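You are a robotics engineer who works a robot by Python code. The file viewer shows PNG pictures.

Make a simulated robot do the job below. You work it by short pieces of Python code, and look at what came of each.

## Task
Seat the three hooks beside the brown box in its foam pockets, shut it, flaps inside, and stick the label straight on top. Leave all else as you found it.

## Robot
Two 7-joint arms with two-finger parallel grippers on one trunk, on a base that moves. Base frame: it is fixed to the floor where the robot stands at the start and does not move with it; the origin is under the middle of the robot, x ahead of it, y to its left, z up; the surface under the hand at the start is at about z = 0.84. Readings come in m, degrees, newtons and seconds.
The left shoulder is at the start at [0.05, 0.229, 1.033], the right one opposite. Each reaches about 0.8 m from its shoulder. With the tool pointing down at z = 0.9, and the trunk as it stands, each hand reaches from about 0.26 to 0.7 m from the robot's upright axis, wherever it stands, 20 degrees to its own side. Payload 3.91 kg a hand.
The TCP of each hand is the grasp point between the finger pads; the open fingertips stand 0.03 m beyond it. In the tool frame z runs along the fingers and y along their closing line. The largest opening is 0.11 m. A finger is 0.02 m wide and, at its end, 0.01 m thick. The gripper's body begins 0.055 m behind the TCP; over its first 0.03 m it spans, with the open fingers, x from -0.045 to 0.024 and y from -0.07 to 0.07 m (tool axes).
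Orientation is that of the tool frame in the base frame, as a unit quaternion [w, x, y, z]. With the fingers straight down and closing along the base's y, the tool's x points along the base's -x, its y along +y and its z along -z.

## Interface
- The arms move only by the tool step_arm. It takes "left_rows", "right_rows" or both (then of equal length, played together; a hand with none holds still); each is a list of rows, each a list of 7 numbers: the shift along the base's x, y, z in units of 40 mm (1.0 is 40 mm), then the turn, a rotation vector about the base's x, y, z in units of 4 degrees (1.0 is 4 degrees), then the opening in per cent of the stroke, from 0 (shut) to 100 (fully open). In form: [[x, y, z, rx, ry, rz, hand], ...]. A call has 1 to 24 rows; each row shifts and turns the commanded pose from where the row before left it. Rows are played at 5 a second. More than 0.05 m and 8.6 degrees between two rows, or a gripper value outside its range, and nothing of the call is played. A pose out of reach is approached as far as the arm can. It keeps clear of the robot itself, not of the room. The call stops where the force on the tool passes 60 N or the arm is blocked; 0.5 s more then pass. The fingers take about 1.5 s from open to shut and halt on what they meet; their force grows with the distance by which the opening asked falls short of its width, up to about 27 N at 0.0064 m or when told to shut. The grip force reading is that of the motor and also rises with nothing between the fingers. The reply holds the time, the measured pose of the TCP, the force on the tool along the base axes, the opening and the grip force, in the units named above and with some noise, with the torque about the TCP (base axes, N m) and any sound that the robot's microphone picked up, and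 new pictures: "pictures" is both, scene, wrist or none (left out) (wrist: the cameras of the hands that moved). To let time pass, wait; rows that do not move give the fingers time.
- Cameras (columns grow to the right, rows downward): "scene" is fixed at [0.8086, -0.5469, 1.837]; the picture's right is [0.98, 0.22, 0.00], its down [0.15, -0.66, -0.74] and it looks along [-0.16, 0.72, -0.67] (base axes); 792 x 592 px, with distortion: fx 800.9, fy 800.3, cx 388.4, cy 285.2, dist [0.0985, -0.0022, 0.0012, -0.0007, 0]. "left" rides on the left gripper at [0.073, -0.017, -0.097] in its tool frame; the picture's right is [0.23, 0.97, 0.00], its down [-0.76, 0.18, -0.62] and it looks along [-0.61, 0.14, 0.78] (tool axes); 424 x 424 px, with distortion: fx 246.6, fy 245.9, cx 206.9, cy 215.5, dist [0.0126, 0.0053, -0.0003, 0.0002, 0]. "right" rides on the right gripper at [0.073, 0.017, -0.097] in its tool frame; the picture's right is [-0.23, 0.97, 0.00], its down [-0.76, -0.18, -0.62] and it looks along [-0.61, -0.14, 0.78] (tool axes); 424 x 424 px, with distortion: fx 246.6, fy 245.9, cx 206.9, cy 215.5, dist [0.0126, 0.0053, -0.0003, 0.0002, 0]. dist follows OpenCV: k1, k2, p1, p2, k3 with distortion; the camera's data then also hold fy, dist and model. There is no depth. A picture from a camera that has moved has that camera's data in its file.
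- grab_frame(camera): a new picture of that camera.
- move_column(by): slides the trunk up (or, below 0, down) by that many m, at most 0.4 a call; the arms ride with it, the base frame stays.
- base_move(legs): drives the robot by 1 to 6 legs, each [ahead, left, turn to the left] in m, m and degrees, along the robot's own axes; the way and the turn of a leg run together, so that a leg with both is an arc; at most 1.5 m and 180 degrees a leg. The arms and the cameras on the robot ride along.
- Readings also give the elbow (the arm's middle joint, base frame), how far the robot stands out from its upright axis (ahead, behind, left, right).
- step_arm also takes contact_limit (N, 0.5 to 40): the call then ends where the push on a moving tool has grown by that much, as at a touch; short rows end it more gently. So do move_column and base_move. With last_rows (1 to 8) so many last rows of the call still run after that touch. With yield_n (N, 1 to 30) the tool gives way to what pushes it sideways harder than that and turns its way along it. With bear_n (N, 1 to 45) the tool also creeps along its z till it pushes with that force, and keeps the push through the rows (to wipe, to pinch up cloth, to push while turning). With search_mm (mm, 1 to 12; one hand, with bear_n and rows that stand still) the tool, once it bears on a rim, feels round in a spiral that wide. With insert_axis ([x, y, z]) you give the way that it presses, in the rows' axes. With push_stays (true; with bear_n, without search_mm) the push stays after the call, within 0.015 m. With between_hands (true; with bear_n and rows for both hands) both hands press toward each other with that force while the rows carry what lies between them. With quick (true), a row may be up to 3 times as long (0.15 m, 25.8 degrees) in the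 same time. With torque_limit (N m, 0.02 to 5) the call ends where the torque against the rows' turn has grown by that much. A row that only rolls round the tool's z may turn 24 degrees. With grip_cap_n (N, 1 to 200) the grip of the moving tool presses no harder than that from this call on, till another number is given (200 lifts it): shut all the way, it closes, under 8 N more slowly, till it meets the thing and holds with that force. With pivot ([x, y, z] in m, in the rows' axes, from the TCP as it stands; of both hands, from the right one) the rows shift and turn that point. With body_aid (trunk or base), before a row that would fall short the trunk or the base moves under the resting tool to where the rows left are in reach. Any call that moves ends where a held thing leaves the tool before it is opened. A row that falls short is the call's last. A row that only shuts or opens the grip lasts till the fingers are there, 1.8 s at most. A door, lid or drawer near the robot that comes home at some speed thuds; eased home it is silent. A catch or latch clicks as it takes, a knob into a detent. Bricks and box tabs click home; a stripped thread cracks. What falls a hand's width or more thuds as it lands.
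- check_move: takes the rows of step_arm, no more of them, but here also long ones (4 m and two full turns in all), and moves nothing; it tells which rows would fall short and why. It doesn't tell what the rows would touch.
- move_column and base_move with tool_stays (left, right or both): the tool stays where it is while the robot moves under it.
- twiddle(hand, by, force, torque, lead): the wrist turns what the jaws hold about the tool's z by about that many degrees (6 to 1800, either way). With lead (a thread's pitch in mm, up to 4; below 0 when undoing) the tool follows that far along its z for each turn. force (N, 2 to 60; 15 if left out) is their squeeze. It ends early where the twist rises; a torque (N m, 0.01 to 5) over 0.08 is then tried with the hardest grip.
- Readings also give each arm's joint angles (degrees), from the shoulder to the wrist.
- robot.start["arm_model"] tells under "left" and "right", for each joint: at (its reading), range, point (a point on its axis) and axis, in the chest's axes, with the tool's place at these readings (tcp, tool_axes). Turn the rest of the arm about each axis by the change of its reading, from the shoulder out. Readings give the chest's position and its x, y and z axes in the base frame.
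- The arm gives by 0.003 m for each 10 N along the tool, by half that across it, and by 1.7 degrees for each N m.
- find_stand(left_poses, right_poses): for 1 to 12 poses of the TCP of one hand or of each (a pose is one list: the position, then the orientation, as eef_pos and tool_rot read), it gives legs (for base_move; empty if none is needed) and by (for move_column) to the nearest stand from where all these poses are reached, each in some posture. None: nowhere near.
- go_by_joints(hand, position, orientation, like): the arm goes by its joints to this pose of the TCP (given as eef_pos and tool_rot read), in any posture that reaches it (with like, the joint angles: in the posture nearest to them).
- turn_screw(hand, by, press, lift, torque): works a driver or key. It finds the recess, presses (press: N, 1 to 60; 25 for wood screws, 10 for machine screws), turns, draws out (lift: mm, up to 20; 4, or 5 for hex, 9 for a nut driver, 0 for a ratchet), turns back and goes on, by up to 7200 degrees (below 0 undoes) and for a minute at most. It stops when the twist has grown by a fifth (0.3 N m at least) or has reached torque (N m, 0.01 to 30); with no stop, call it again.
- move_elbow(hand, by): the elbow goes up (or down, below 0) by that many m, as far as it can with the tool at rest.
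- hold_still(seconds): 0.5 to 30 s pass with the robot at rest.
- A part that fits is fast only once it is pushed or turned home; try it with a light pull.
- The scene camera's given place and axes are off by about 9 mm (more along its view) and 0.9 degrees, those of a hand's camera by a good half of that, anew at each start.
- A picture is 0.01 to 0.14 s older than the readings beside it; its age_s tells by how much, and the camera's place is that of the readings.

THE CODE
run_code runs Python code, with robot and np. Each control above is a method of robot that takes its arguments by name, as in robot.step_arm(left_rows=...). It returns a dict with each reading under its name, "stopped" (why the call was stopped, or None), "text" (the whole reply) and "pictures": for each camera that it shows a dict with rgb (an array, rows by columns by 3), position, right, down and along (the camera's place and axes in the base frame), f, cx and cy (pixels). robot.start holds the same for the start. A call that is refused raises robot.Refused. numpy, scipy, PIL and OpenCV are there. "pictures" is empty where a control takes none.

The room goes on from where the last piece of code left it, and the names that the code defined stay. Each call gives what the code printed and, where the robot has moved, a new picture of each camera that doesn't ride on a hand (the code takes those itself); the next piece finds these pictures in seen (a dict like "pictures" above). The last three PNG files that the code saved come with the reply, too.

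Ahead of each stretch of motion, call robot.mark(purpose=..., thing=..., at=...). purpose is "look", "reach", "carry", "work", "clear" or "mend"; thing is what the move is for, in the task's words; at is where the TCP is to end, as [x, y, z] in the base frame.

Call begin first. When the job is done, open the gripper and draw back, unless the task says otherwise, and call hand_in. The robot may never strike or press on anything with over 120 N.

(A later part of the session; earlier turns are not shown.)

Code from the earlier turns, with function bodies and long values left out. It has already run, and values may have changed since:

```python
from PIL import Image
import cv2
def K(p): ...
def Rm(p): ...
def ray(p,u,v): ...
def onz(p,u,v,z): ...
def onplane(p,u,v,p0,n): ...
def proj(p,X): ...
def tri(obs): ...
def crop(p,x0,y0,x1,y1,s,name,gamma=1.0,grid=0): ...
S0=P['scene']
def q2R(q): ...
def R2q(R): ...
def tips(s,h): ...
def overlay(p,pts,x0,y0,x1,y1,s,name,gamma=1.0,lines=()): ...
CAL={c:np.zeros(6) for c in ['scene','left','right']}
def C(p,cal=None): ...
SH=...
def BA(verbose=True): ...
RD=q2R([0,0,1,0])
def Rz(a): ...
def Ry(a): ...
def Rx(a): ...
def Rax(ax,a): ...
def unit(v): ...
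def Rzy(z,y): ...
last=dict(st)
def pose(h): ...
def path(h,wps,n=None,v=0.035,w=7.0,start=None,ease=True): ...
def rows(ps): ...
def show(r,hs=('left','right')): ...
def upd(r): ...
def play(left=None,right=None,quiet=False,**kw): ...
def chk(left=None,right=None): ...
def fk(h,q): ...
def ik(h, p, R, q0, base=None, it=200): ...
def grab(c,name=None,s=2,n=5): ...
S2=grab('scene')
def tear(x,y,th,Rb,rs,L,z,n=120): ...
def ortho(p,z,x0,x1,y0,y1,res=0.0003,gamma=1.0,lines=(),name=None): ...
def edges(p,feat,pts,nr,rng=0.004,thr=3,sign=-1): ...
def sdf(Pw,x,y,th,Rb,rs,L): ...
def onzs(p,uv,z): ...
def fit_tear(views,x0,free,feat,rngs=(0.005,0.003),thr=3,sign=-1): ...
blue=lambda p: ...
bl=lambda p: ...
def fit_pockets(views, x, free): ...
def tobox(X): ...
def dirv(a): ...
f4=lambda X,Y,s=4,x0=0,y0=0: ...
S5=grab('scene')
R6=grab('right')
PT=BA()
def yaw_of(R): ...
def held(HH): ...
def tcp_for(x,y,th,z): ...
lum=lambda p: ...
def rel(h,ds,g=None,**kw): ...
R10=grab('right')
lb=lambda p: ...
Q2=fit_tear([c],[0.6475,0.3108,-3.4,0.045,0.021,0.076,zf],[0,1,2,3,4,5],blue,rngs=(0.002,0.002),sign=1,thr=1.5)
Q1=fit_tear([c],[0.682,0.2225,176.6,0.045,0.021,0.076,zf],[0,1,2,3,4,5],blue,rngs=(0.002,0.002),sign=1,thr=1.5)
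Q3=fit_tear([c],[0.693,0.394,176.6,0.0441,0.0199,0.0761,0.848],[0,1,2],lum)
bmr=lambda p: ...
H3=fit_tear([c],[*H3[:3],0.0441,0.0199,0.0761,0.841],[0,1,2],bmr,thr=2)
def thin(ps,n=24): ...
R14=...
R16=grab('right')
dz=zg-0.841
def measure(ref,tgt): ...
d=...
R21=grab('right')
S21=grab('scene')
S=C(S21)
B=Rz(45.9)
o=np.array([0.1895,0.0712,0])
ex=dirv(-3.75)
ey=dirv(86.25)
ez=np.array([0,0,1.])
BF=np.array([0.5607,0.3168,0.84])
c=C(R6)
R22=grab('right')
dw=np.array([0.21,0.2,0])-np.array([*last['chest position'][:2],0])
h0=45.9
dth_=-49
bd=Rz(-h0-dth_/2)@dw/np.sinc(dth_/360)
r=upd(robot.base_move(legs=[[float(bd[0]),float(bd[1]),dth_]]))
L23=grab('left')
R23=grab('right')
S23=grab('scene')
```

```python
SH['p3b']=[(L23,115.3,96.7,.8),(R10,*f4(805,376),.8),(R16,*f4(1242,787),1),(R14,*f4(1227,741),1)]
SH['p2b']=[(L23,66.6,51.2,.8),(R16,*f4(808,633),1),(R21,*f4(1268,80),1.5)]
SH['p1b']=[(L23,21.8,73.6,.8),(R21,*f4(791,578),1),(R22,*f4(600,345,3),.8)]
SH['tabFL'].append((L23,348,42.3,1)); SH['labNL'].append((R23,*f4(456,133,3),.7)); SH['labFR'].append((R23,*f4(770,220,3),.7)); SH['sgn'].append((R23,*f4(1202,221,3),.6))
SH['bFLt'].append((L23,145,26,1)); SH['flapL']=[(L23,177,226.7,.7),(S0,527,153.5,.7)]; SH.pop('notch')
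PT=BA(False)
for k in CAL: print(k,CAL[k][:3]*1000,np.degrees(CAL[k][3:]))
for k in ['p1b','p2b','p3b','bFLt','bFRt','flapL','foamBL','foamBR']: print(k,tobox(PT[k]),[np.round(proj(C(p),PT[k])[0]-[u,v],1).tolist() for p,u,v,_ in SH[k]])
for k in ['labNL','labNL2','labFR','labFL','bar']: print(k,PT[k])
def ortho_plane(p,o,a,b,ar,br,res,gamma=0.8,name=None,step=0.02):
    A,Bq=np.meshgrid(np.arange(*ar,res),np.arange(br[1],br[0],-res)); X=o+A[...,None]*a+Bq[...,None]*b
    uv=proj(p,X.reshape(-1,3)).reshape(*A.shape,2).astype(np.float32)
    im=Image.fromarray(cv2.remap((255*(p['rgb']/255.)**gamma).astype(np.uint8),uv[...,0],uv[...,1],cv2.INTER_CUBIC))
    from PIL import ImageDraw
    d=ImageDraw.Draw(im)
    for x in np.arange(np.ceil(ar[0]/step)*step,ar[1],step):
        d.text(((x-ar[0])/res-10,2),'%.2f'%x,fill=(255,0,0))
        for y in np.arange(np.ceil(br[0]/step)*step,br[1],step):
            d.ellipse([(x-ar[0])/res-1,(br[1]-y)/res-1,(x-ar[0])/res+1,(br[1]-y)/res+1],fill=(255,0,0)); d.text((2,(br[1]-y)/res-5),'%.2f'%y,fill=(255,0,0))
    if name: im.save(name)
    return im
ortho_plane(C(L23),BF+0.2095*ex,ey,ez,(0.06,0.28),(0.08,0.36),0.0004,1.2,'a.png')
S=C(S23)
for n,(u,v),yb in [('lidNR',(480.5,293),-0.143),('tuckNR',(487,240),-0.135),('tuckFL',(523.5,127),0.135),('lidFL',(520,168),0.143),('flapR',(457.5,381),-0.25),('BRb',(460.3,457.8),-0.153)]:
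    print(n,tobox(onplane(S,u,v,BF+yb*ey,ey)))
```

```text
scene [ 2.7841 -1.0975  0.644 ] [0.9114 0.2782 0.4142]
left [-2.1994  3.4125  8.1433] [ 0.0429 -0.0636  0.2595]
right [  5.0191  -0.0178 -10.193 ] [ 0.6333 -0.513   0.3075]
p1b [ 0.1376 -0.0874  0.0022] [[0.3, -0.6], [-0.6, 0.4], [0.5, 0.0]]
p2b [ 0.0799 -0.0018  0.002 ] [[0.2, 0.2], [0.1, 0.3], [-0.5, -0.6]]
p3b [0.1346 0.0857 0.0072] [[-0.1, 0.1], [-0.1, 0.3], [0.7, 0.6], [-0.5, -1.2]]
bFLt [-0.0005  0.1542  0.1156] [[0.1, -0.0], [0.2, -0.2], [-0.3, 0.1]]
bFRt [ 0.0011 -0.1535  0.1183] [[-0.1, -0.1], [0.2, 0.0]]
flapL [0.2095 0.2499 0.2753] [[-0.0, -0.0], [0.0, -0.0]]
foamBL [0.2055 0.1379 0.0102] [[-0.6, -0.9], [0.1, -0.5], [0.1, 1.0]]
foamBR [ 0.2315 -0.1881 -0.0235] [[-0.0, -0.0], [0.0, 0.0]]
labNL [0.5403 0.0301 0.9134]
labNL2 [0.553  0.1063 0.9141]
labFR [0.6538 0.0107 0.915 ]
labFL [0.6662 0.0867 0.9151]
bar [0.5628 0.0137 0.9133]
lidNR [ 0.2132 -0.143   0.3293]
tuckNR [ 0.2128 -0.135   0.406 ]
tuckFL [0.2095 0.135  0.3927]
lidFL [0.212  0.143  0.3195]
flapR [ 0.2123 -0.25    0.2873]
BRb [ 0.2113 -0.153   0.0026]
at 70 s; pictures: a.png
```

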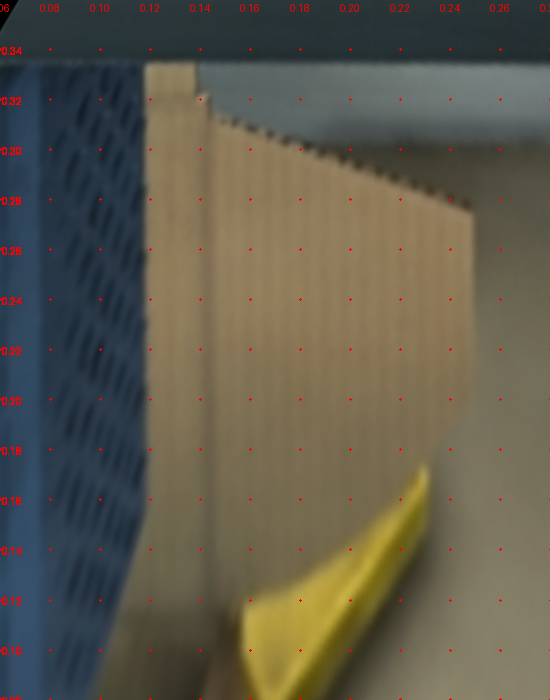

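```python
def W(x,y,z): return BF+x*ex+y*ey+z*ez
HX,HZ,YC,SL=0.2095,0.116,0.1425,0.205
def us(a): return -np.cos(np.radians(a))*ex+np.sin(np.radians(a))*ez
def nin(a): return -np.sin(np.radians(a))*ex-np.cos(np.radians(a))*ez
def flap(h,a,g,s=0.165,d=0.096,tilt=30,back=0,side=0):
    sg=1 if h=='left' else -1
    f=sg*np.cos(np.radians(g))*ey+np.sin(np.radians(g))*nin(a); nout=sg*np.sin(np.radians(g))*ey-np.cos(np.radians(g))*nin(a)
    z=-(np.cos(np.radians(tilt))*us(a)+np.sin(np.radians(tilt))*f)
    return W(HX,sg*YC,HZ)+s*us(a)+d*f-back*z+side*nout,Rzy(z,nout)
print(yaw_of(flap('left',90,0,tilt=0)[1]),yaw_of(flap('right',90,0,tilt=0)[1]))
def sim(h,ps,q=None,every=2):
    q=np.array(last[h+'_joint angles'] if q is None else q,float)
    base=(*last['chest position'][:2],last['robot x, y, heading'][2],last['chest position'][2])
    for i,w in enumerate(ps):
        q,e,el=ik(h,w[0],w[1],q,base)
        if i%every==0 or i==len(ps)-1: print(i,tobox(w[0]).round(3),q.round(),round(e,4),el.round(3))
    return q
A0=90.5
pl=path('left',[(*flap('left',A0,0,back=0.06),30),(*flap('left',A0,0),30)])
pl+=[(*flap('left',A0,g),0) for g in range(0,121,10)]+[(*flap('left',a,93),0) for a in range(80,39,-5)]
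ql=sim('left',pl,every=3)
def Rtilt(t): return Rzy(np.sin(np.radians(t))*ey-np.cos(np.radians(t))*ez,ex)
def tip(x,y,z,R): return W(x,y,z)-0.03*R[:,2],R
wp=[(*tip(0.17,-0.25,0.37,Rtilt(35)),0),(*tip(0.235,-0.16,0.385,Rtilt(45)),0),(*tip(0.235,-0.04,0.385,Rtilt(45)),0),(*tip(0.15,-0.04,0.36,Rtilt(30)),0),(*tip(0.145,-0.04,0.32,Rtilt(20)),0),(*tip(0.165,-0.04,0.27,Rtilt(10)),0),(*tip(0.13,-0.1,0.39,Rtilt(20)),30),(*flap('right',A0,0,back=0.08),30),(*flap('right',A0,0),30)]
pr=path('right',wp)
pr+=[(*flap('right',A0,g),0) for g in range(0,121,10)]+[(*flap('right',a,93),0) for a in range(80,39,-5)]
qr=sim('right',pr,every=3)
```

```text
-93.75000000000001 -93.75000000000001
0 [0.034 0.254 0.452] [-10. 123.  26.  99. 124. -97.  22.] 0.0 [0.335 0.679 1.435]
3 [0.08  0.258 0.449] [-20. 125.  31.  90. 125. -92.   5.] 0.0 [0.364 0.67  1.434]
6 [0.136 0.263 0.435] [-33. 127.  38.  77. 129. -88. -20.] 0.0 [0.405 0.66  1.422]
9 [0.177 0.266 0.411] [-45. 129.  44.  66. 134. -87. -46.] 0.0 [0.441 0.65  1.401]
12 [0.202 0.268 0.377] [-57. 131.  50.  54. 139. -88. -71.] 0.0 [0.472 0.639 1.373]
15 [0.211 0.268 0.336] [ -62.  138.   37.   44.  157.  -90. -101.] 0.0001 [0.5   0.614 1.363]
18 [0.211 0.238 0.281] [ -63.  138.   32.   54.  161.  -79. -102.] 0.0015 [0.502 0.613 1.359]
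21 [0.178 0.233 0.281] [-47. 130.  22.  78. 157. -59. -81.] 0.0 [0.447 0.651 1.39 ]
24 [0.137 0.204 0.282] [-27. 134.   2. 105. 153. -30. -45.] 0.0001 [0.4   0.641 1.451]
27 [0.116 0.159 0.282] [-24. 142.   6. 122.  97. -22.  46.] 0.0001 [0.4   0.609 1.482]
30 [0.121 0.11  0.282] [-39. 143.  31. 122.  80. -53.  97.] 0.0 [0.453 0.597 1.452]
33 [0.074 0.137 0.251] [-42. 115.  26. 141.  36. -56.  95.] 0.0001 [0.394 0.697 1.356]
36 [0.044 0.137 0.211] [-61. 114.  20. 141.  -9. -67. 119.] 0.0312 [0.413 0.699 1.315]
39 [0.025 0.137 0.165] [-63. 133.   0. 141. -34. -88. 147.] 0.0497 [0.48  0.643 1.343]
40 [0.021 0.137 0.149] [-63. 112.   2. 140. -48. -77. 136.] 0.0664 [0.434 0.686 1.319]
0 [ 0.055 -0.338  0.281] [ 81.  52. -70. 118. -89. 104. -44.] 0.0 [ 0.44  -0.273  1.239]
3 [ 0.094 -0.324  0.335] [ 84.  49. -64. 106. -80. 102. -44.] 0.0 [ 0.452 -0.264  1.25 ]
6 [ 0.154 -0.281  0.388] [ 85.  41. -59.  89. -74.  95. -41.] 0.0 [ 0.482 -0.234  1.254]
9 [ 0.224 -0.21   0.405] [ 86.  26. -58.  68. -74.  88. -45.] 0.0 [ 0.526 -0.168  1.257]
12 [ 0.236 -0.098  0.406] [ 88.  11. -60.  57. -77.  81. -43.] 0.0 [ 0.552 -0.089  1.267]
15 [ 0.178 -0.057  0.397] [ 91.   9. -66.  69. -81.  82. -28.] 0.0 [ 0.554 -0.079  1.277]
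18 [ 0.152 -0.048  0.324] [ 92.   3. -77.  70. -87.  88. -22.] 0.0 [ 0.557 -0.045  1.28 ]
21 [ 0.146 -0.069  0.362] [ 95.   6. -75.  73. -84.  93. -21.] 0.0001 [ 0.555 -0.061  1.299]
24 [ 0.138 -0.14   0.415] [ 96.  19. -68.  82. -78.  95. -22.] 0.0 [ 0.539 -0.132  1.304]
27 [ 0.194 -0.251  0.38 ] [ 89.  32. -65.  77. -77.  94. -41.] 0.0 [ 0.511 -0.196  1.27 ]
30 [ 0.212 -0.264  0.316] [ 82.  34. -65.  76. -79.  88. -48.] 0.0 [ 0.503 -0.204  1.235]
33 [ 0.211 -0.238  0.281] [ 79.  32. -67.  77. -81.  84. -47.] 0.0 [ 0.508 -0.194  1.219]
36 [ 0.163 -0.226  0.281] [ 78.  41. -70. 103. -96.  74.   1.] 0.0001 [ 0.48  -0.232  1.22 ]
39 [ 0.128 -0.19   0.282] [  80.   34.  -75.  115. -116.   82.   49.] 0.0 [ 0.502 -0.204  1.225]
42 [ 0.115 -0.142  0.282] [  82.   17.  -78.  110. -124.  101.   86.] 0.0 [ 0.543 -0.12   1.229]
45 [ 0.128 -0.094  0.282] [  87.    0.  -83.   88. -121.  110.  112.] 0.0 [ 0.558 -0.028  1.25 ]
48 [ 0.063 -0.137  0.238] [  84.   13.  -99.  124. -147.  105.  112.] 0.0001 [ 0.549 -0.099  1.232]
51 [ 0.036 -0.137  0.196] [  93.   -1. -124.  125. -154.  109.  139.] 0.0001 [ 0.558 -0.023  1.27 ]
54 [ 0.021 -0.137  0.149] [  93.  -20. -144.  116. -151.  112.  162.] 0.0189 [0.541 0.071 1.264]
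at 70 s; pictures: none, as the robot has not moved
```

```python
pl=path('left',[(*flap('left',A0,0,back=0.055),32)],n=16)
pr=path('right',[(*tip(0.16,-0.27,0.36,Rtilt(32)),0),(*tip(0.24,-0.175,0.38,Rtilt(42)),0)],n=16)
rc=chk(left=pl+[(*flap('left',A0,0),32)],right=pr+[(*tip(0.24,-0.04,0.38,Rtilt(42)),0)])
if 'every row' in rc['text']:
    robot.mark(purpose='reach',thing='left side flap and tuck flap',at=flap('left',A0,0)[0].tolist())
    r=play(left=pl,right=pr)
    L24=grab('left');R24=grab('right');S24=grab('scene')
    def lid_lines(a=A0,gl=0,gr=0,b=0,T=0.077):
        H=W(HX,0,HZ);out=[[H+YC*ey,H+YC*ey+SL*us(a),H-YC*ey+SL*us(a),H-YC*ey,H+YC*ey]]
        for sg,g in ((1,gl),(-1,gr)):
            f=sg*np.cos(np.radians(g))*ey+np.sin(np.radians(g))*nin(a)
            out.append([H+sg*YC*ey+s*us(a)+d*f for s,d in [(0.003,0),(0.004,0.015),(0.011,0.036),(0.03,0.065),(0.058,0.088),(0.095,0.1065),(0.16,0.1065),(0.197,0)]])
        t=np.cos(np.radians(b))*us(a)+np.sin(np.radians(b))*nin(a);E=H+SL*us(a)
        out.append([E+0.138*ey,E+0.138*ey+T*t,E-0.138*ey+T*t,E-0.138*ey])
        out.append([W(0.2095,.1535,.1175),W(0,.1535,.1175),W(0,-.1535,.1175),W(0.2095,-.1535,.1175)])
        return out
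    def vis(p,lines):
        o=[]
        for L in lines:
            for a,b in zip(L[:-1],L[1:]):
                X=np.linspace(a,b,12); cc=(X-p['position'])@Rm(p).T; m=(cc[:,2]>0.02)&(np.hypot(cc[:,0],cc[:,1])<1.4*cc[:,2])
                if m.sum()>1:o.append(X[m])
        return o
    overlay(C(L24),[],0,0,424,300,3,'a.png',lines=vis(C(L24),lid_lines()))
    overlay(C(R24),[],0,0,424,300,3,'b.png',lines=vis(C(R24),lid_lines()))
    overlay(C(S24),np.vstack([tips(last,'left'),tips(last,'right')]),400,40,640,440,3,'c.png')
```

```text
every row is in reach
t 74.1 stopped: None
left pos [0.7889, 0.5691, 1.1675] q [0.175, 0.706, 0.659, -0.191] F [-0.3, -0.7, 0.0] T [0.0, -0.02, 0.01] w 0.037 0.0 
   j [-67.5, 133.7, 52.4, 45.5, 145.2, -91.0, -98.1] elb [0.499, 0.6287, 1.3416]
right pos [0.7885, 0.1064, 1.242] q [-0.244, 0.682, 0.638, 0.261] F [-0.4, 1.4, 0.3] T [0.0, 0.02, -0.04] w 0.0 19.4 
   j [87.1, 21.7, -58.3, 61.1, -75.4, 88.2, -47.9] elb [0.5355, -0.1457, 1.2633]
left joints allow a turn about the tool's z of : [70.0, -270.0]
right joints allow a turn about the tool's z of : [250.0, -120.0]
at 74 s; pictures: scene, a.png, b.png, c.png
```

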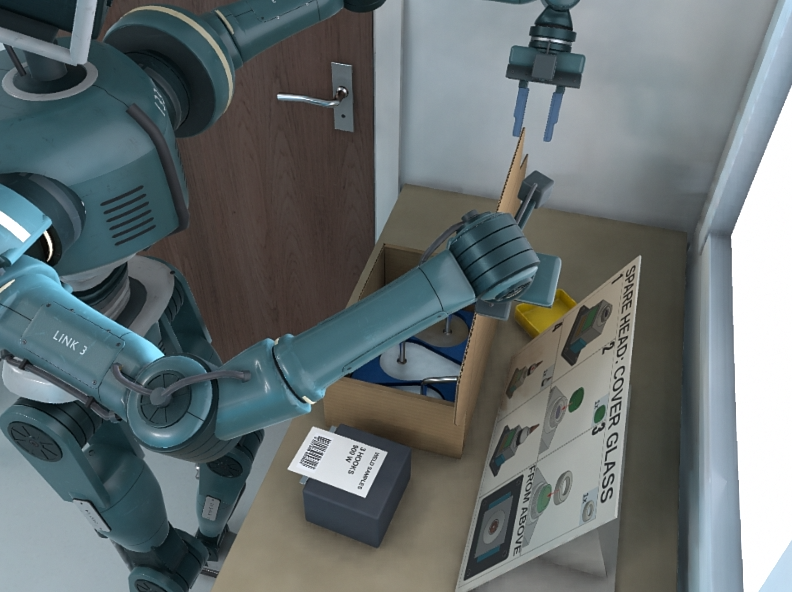

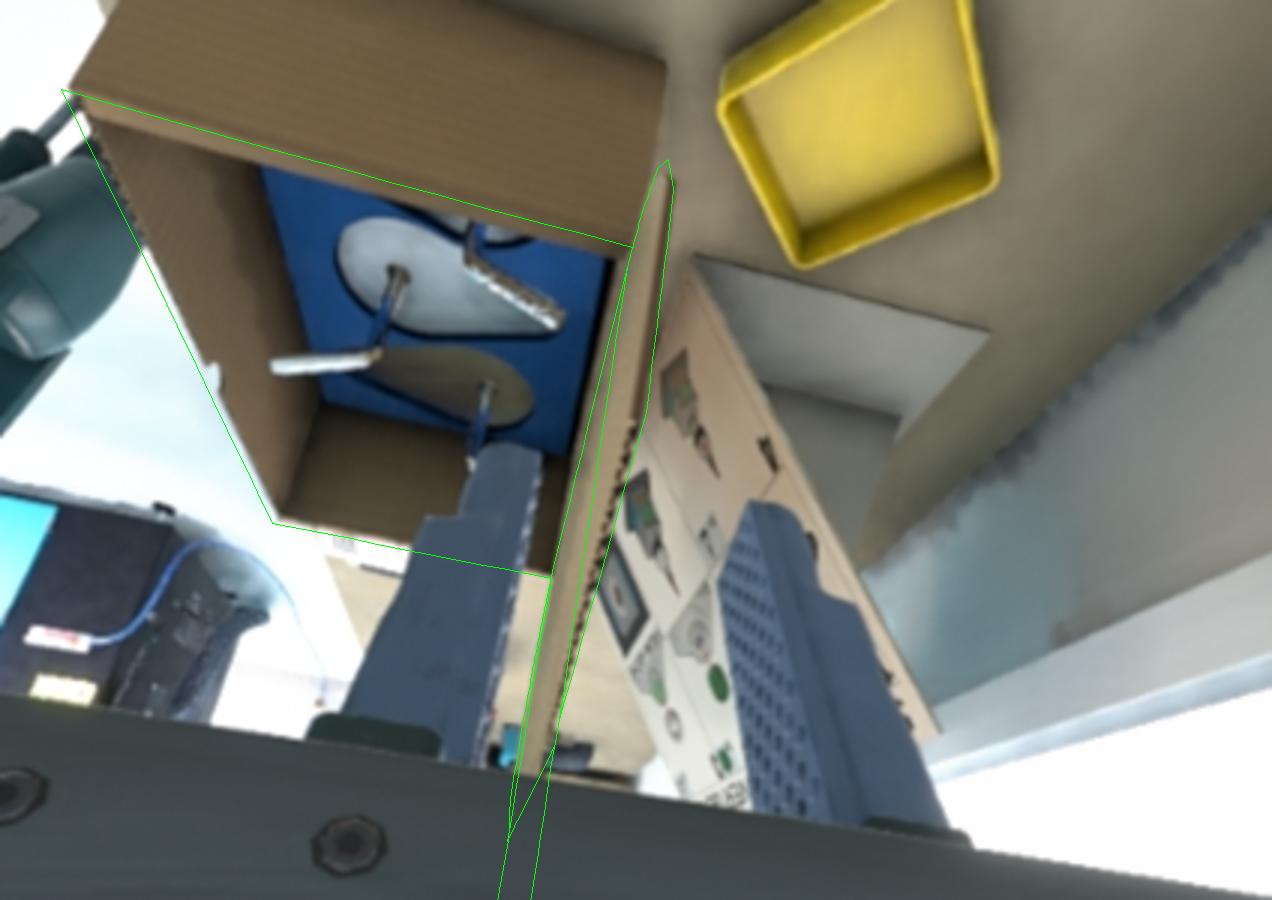

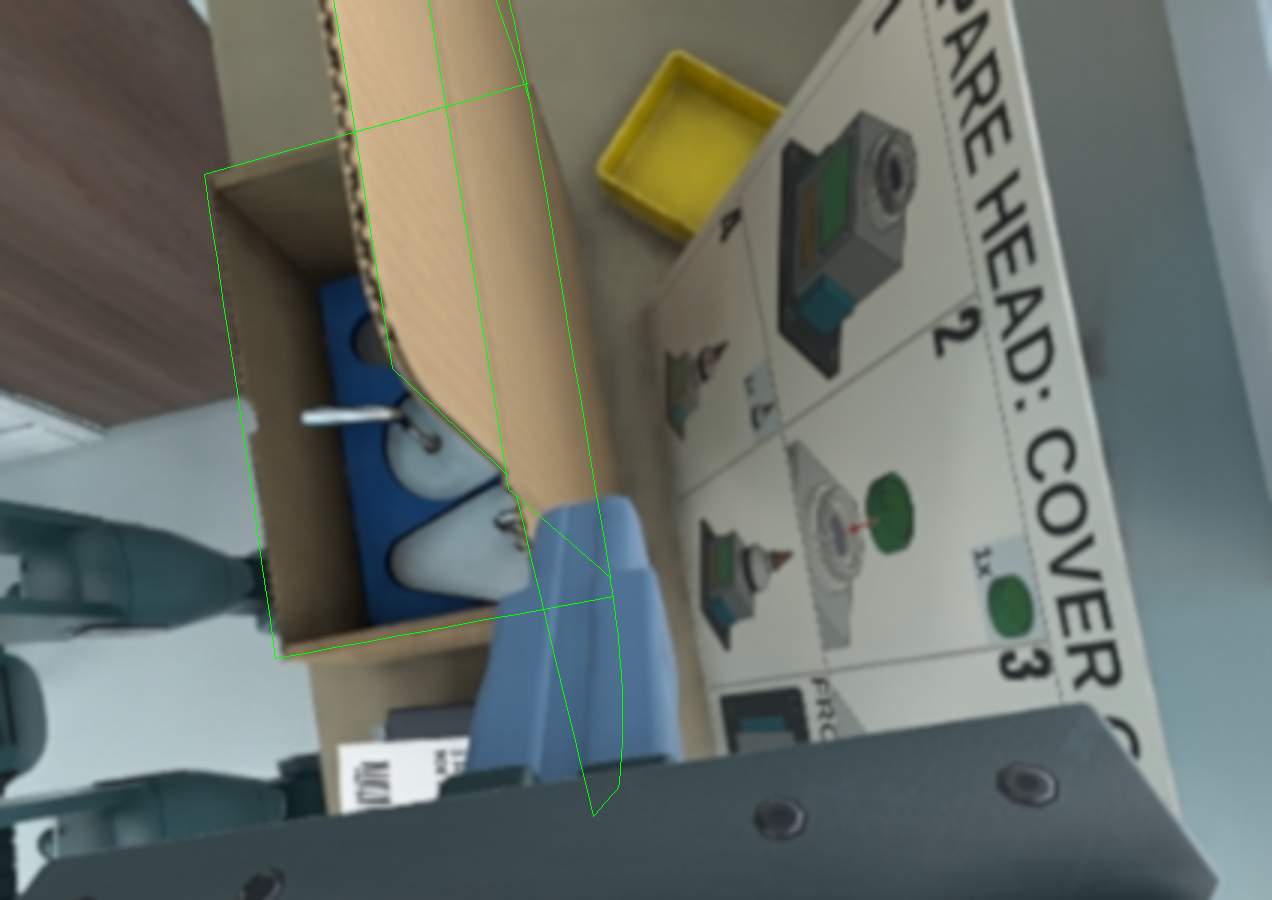

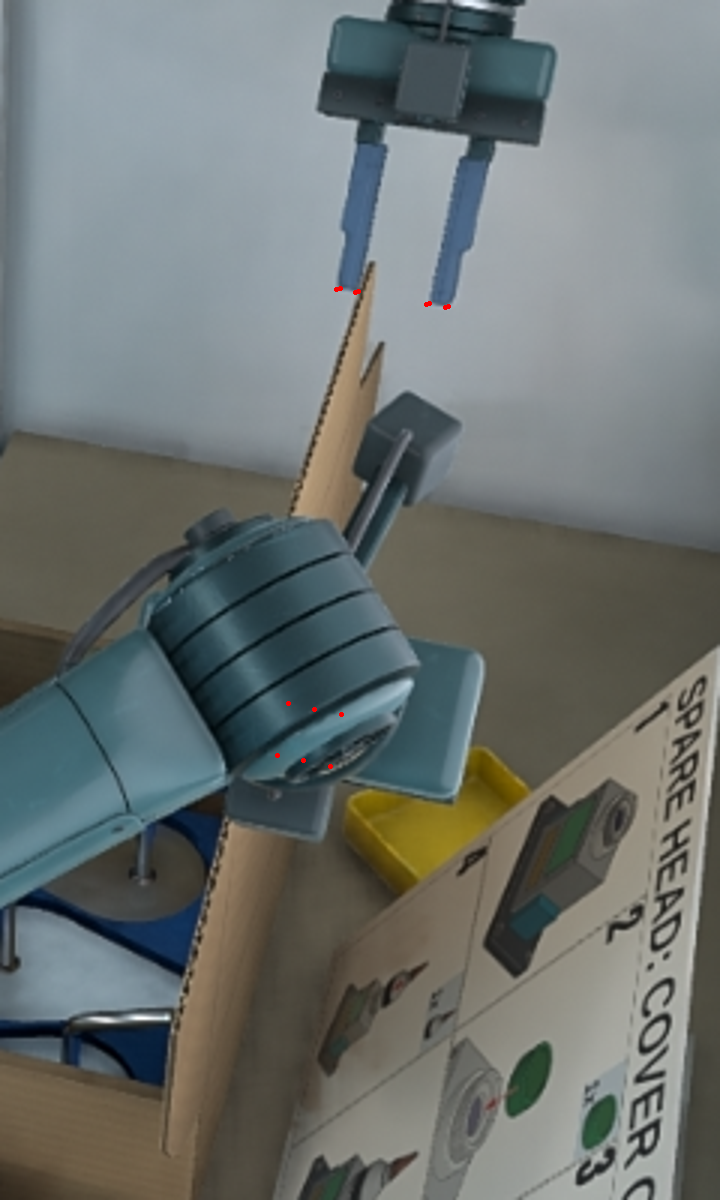

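```python
A0=90.1
def tuckpush(b,r=0.058,y=-0.035,tl=None):
    tl=np.interp(b,[0,60,120,150],[42,32,14,8]) if tl is None else tl
    cb,sb=np.cos(np.radians(b)),np.sin(np.radians(b))
    return tip(0.2098-r*sb+0.012*cb,y,0.321+r*cb+0.002*sb+0.01*np.sin(np.radians(tl)),Rtilt(tl))
pl=path('left',[(*flap('left',A0,0),22)],n=7)
p,R=tuckpush(0)
pr=path('right',[(p+0.008*ex,R,0)],n=7)
r=play(left=pl,right=pr)
r=rel('left',[(0,0,0)],g=0,grip_cap_n=16)
robot.mark(purpose='work',thing='tuck flap',at=tuckpush(150)[0].tolist())
pr=path('right',[(*tuckpush(b),0) for b in range(0,91,10)],v=0.012)
r=play(right=pr); show(r,['left'])
L25=grab('left');R25=grab('right');S25=grab('scene')
overlay(C(L25),[],0,0,424,300,3,'a.png',lines=vis(C(L25),lid_lines(A0,b=90)))
overlay(C(R25),[],0,0,424,300,3,'b.png',lines=vis(C(R25),lid_lines(A0,b=90)))
```

```text
t 75.9 stopped: None
left pos [0.7864, 0.5418, 1.1216] q [0.173, 0.704, 0.662, -0.192] F [0.3, -0.3, 0.7] T [0.01, 0.0, 0.0] w 0.0261 0.1 
   j [-67.4, 133.7, 45.5, 54.2, 149.6, -81.0, -97.5] elb [0.4959, 0.6274, 1.34]
right pos [0.786, 0.2469, 1.2489] q [-0.247, 0.681, 0.638, 0.261] F [-0.5, -0.1, -0.4] T [0.03, 0.03, 0.01] w 0.0 19.1 
   j [90.8, 3.9, -61.8, 52.1, -79.0, 80.9, -40.9] elb [0.5567, -0.0549, 1.2794]
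left joints allow a turn about the tool's z of : [70.0, -270.0]
right joints allow a turn about the tool's z of : [220.0, -130.0]
t 77.6 stopped: None
left pos [0.7865, 0.5419, 1.1214] q [0.176, 0.705, 0.66, -0.19] F [0.2, -0.2, -0.6] T [0.02, -0.03, 0.01] w 0.0023 16.5 
   j [-67.2, 133.4, 45.5, 54.7, 149.4, -80.5, -97.5] elb [0.4951, 0.6323, 1.3393]
left_mean force : [-0.1, -0.21, -0.02]
right_mean force : [0.06, -0.19, -0.12]
left joints allow a turn about the tool's z of : [70.0, -270.0]
t 80.3 stopped: None
right pos [0.7089, 0.2604, 1.1979] q [-0.138, 0.714, 0.67, 0.149] F [1.8, 1.8, 8.0] T [0.06, 0.01, -0.01] w 0.0 18.9 
   j [91.8, 5.6, -71.9, 72.0, -85.0, 86.5, -22.4] elb [0.5572, -0.0591, 1.2806]
right joints allow a turn about the tool's z of : [190.0, -150.0]
t 80.3 stopped: None
left pos [0.7842, 0.5408, 1.1204] q [0.179, 0.707, 0.658, -0.187] F [-2.3, -2.7, -0.1] T [-0.01, -0.34, -0.11] w 0.0073 15.3 
   j [-66.9, 132.9, 45.6, 55.8, 149.2, -79.7, -97.5] elb [0.4943, 0.6328, 1.3419]
right joints allow a turn about the tool's z of : [190.0, -150.0]
at 80 s; pictures: scene, a.png, b.png
```

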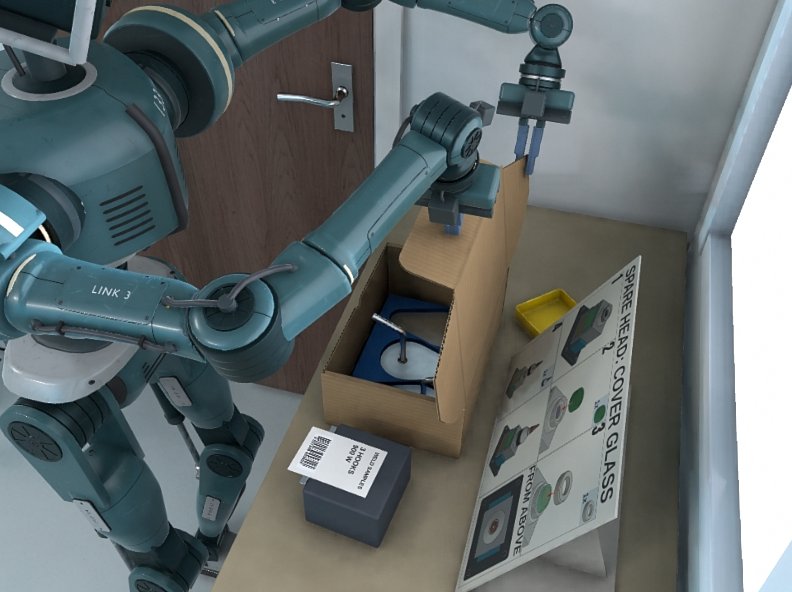

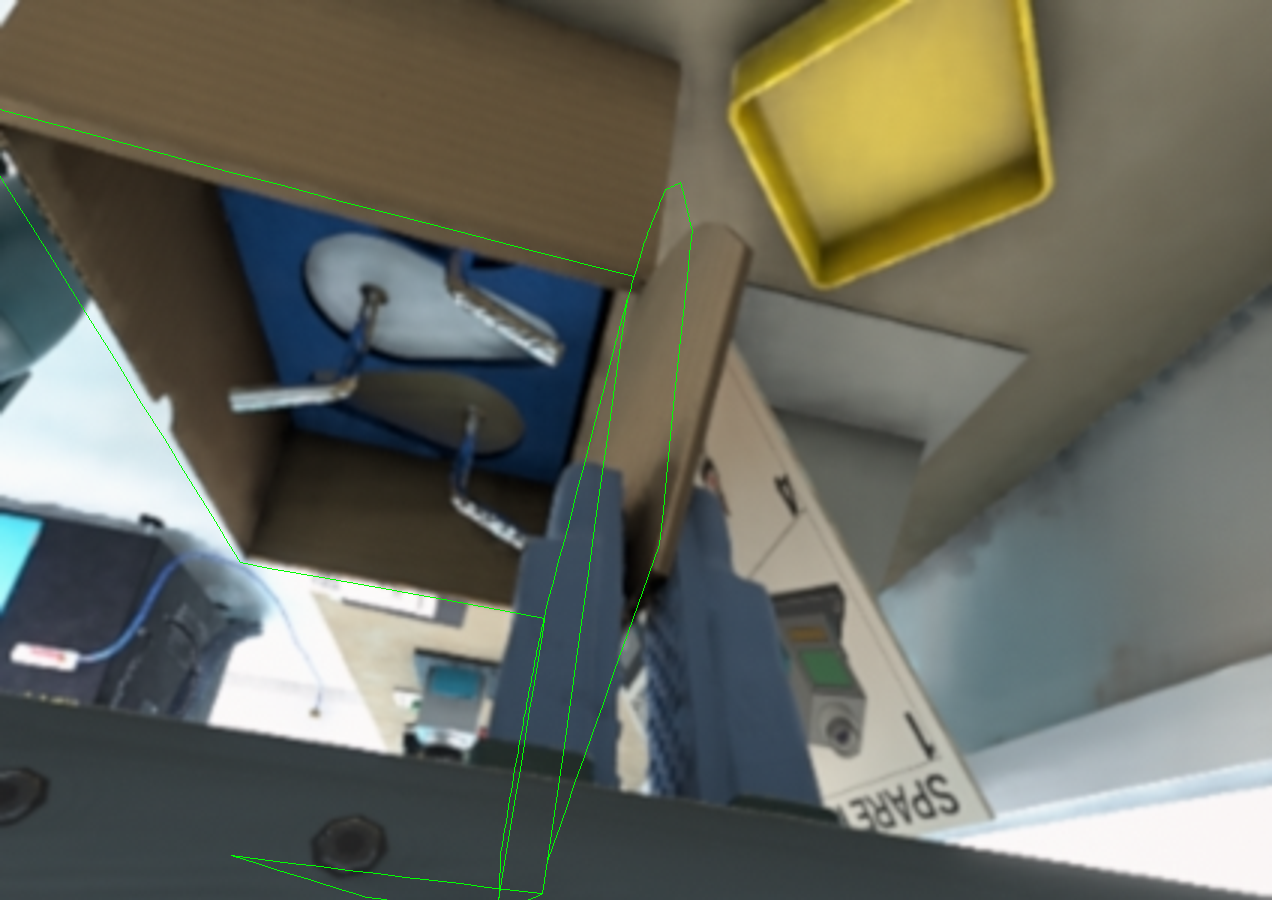

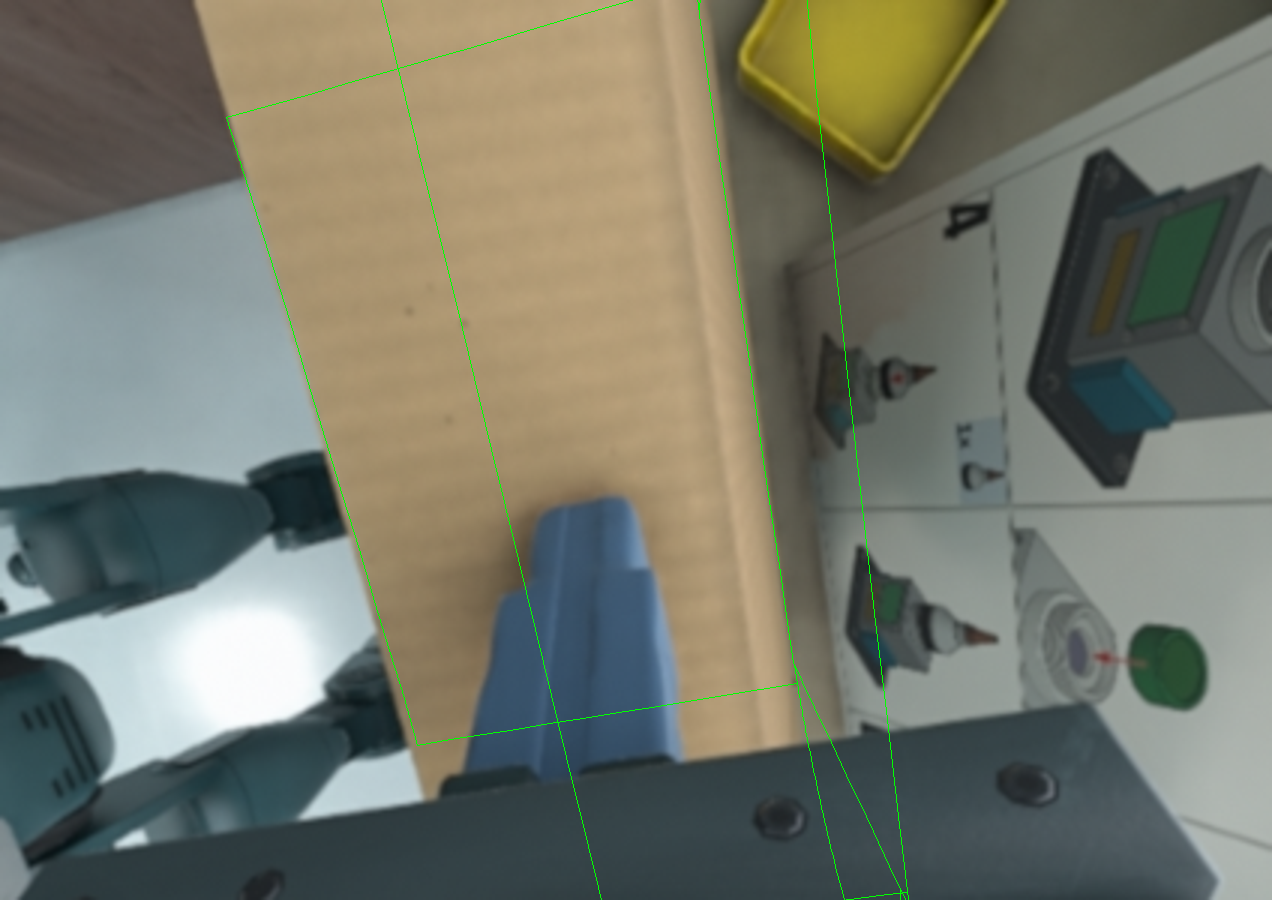

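```python
c=C(R25)
print([tobox(onz(c,*f4(X,Y,3),0.84+0.322)) for X,Y in [(700,10),(800,700),(665,10),(760,720),(200,10),(420,770)]])
S=C(S25); crop(S25,310,140,550,470,4,'a.png',0.8,20)
print(tobox(onz(S,458.3,457.8,0.84)),tobox(onz(S,321.3,374.7,0.9575)))
```

```text
[array([0.1907, 0.0547, 0.322 ]), array([ 0.1907, -0.0821,  0.322 ]), array([0.1845, 0.0562, 0.322 ]), array([ 0.1808, -0.0855,  0.322 ]), array([0.0982, 0.0765, 0.322 ]), array([ 0.0955, -0.0847,  0.322 ])]
[ 0.2083 -0.152   0.    ] [ 0.0005 -0.1529  0.1175]
at 80 s; pictures: a.png
```

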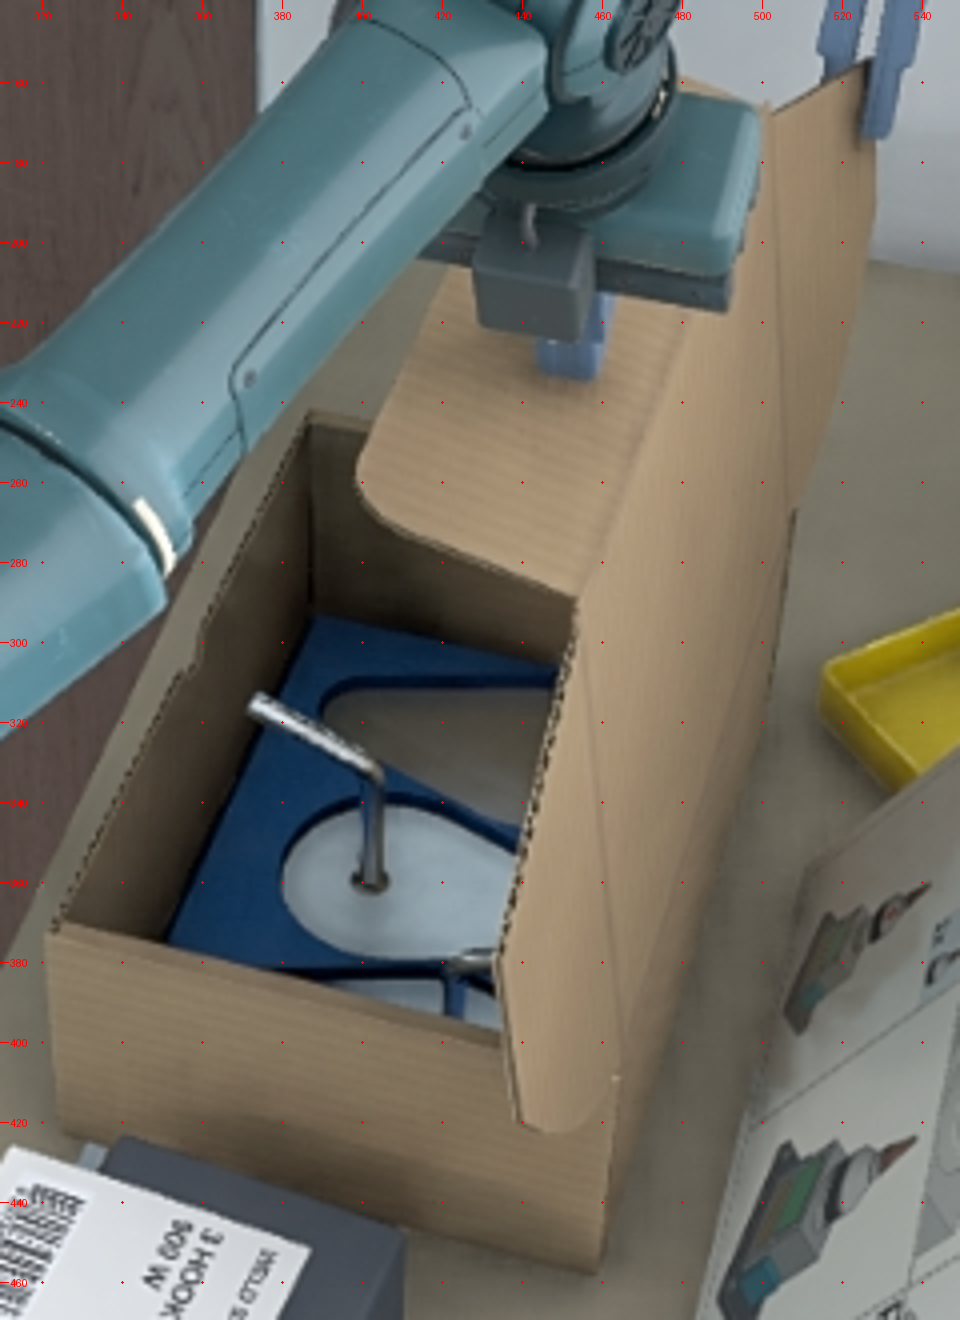

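```python
r=rel('left',[(0,0,0)],g=0,grip_cap_n=200)
pr=path('right',[(*tip(0.149,-0.035,0.30,Rtilt(16)),0),(*tip(0.153,-0.035,0.277,Rtilt(10)),0)],v=0.008)
r=play(right=pr,contact_limit=14); show(r,['left'])
S26=grab('scene'); crop(S26,310,140,550,470,3,'a.png',0.8,20)
R26=grab('right','b.png')
```

```text
t 80.7 stopped: None
left pos [0.7838, 0.5409, 1.1204] q [0.179, 0.708, 0.657, -0.185] F [-3.9, -2.3, -0.3] T [-0.11, -0.48, -0.29] w 0.0068 26.7 
   j [-66.7, 132.7, 45.5, 56.1, 149.0, -79.5, -97.6] elb [0.4906, 0.6294, 1.3443]
left_mean force : [-3.59, -2.01, -0.44]
right_mean force : [2.52, 1.05, 8.21]
left joints allow a turn about the tool's z of : [70.0, -270.0]
t 83.4 stopped: None
right pos [0.7092, 0.2674, 1.1451] q [-0.061, 0.728, 0.68, 0.062] F [0.2, -0.6, 5.4] T [-0.01, -0.05, 0.05] w 0.0 18.8 
   j [91.9, -1.4, -79.6, 65.2, -88.5, 91.1, -22.5] elb [0.5588, -0.0199, 1.2799]
right joints allow a turn about the tool's z of : [190.0, -150.0]
t 83.4 stopped: None
left pos [0.7855, 0.5418, 1.1216] q [0.177, 0.704, 0.661, -0.189] F [1.1, -0.1, 0.3] T [-0.1, -0.23, -0.06] w 0.0022 27.3 
   j [-67.2, 133.3, 45.6, 54.8, 149.3, -80.2, -97.4] elb [0.4982, 0.6311, 1.3396]
right joints allow a turn about the tool's z of : [190.0, -150.0]
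at 83 s; pictures: scene, a.png, b.png
```

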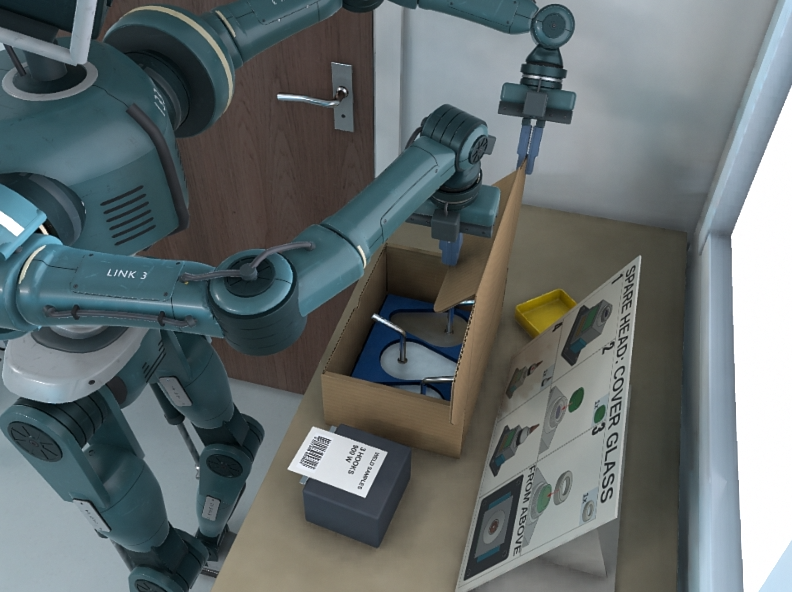

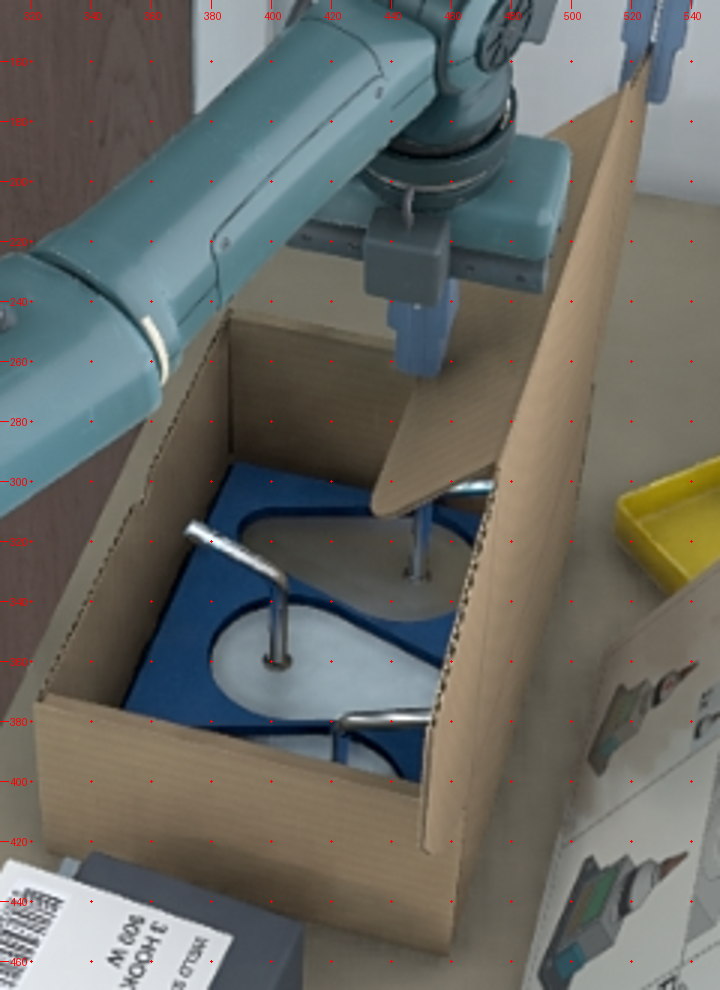

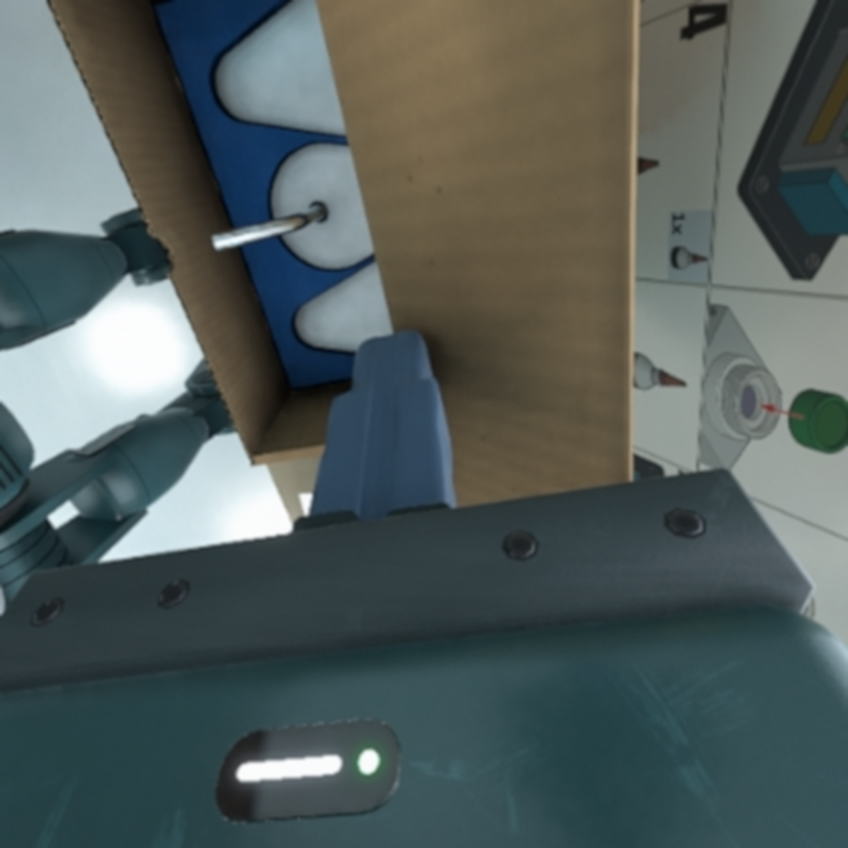

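```python
robot.mark(purpose='clear',thing='tuck flap',at=tip(0.14,-0.035,0.36,Rtilt(20))[0].tolist())
pr=path('right',[(*tip(0.14,-0.035,0.315,Rtilt(14)),0),(*tip(0.142,-0.04,0.36,Rtilt(20)),0)],v=0.018)
r=play(right=pr); show(r,['left'])
S27=grab('scene'); crop(S27,310,100,550,470,3,'a.png',0.8,20)
R27=grab('right','b.png')
```

```text
t 85.0 stopped: None
right pos [0.7004, 0.2574, 1.2253] q [-0.118, 0.718, 0.674, 0.125] F [0.1, 0.4, 0.7] T [0.02, 0.0, -0.02] w 0.0 19.2 
   j [95.7, 4.5, -71.6, 71.0, -83.2, 91.2, -20.9] elb [0.5544, -0.0546, 1.3051]
right joints allow a turn about the tool's z of : [190.0, -150.0]
t 85.0 stopped: None
left pos [0.7857, 0.542, 1.1216] q [0.174, 0.703, 0.663, -0.189] F [0.8, 1.8, 0.1] T [-0.07, -0.05, -0.01] w 0.0025 27.3 
   j [-67.3, 133.5, 45.5, 54.5, 149.3, -80.6, -97.2] elb [0.4976, 0.63, 1.3422]
right joints allow a turn about the tool's z of : [190.0, -150.0]
at 85 s; pictures: scene, a.png, b.png
```

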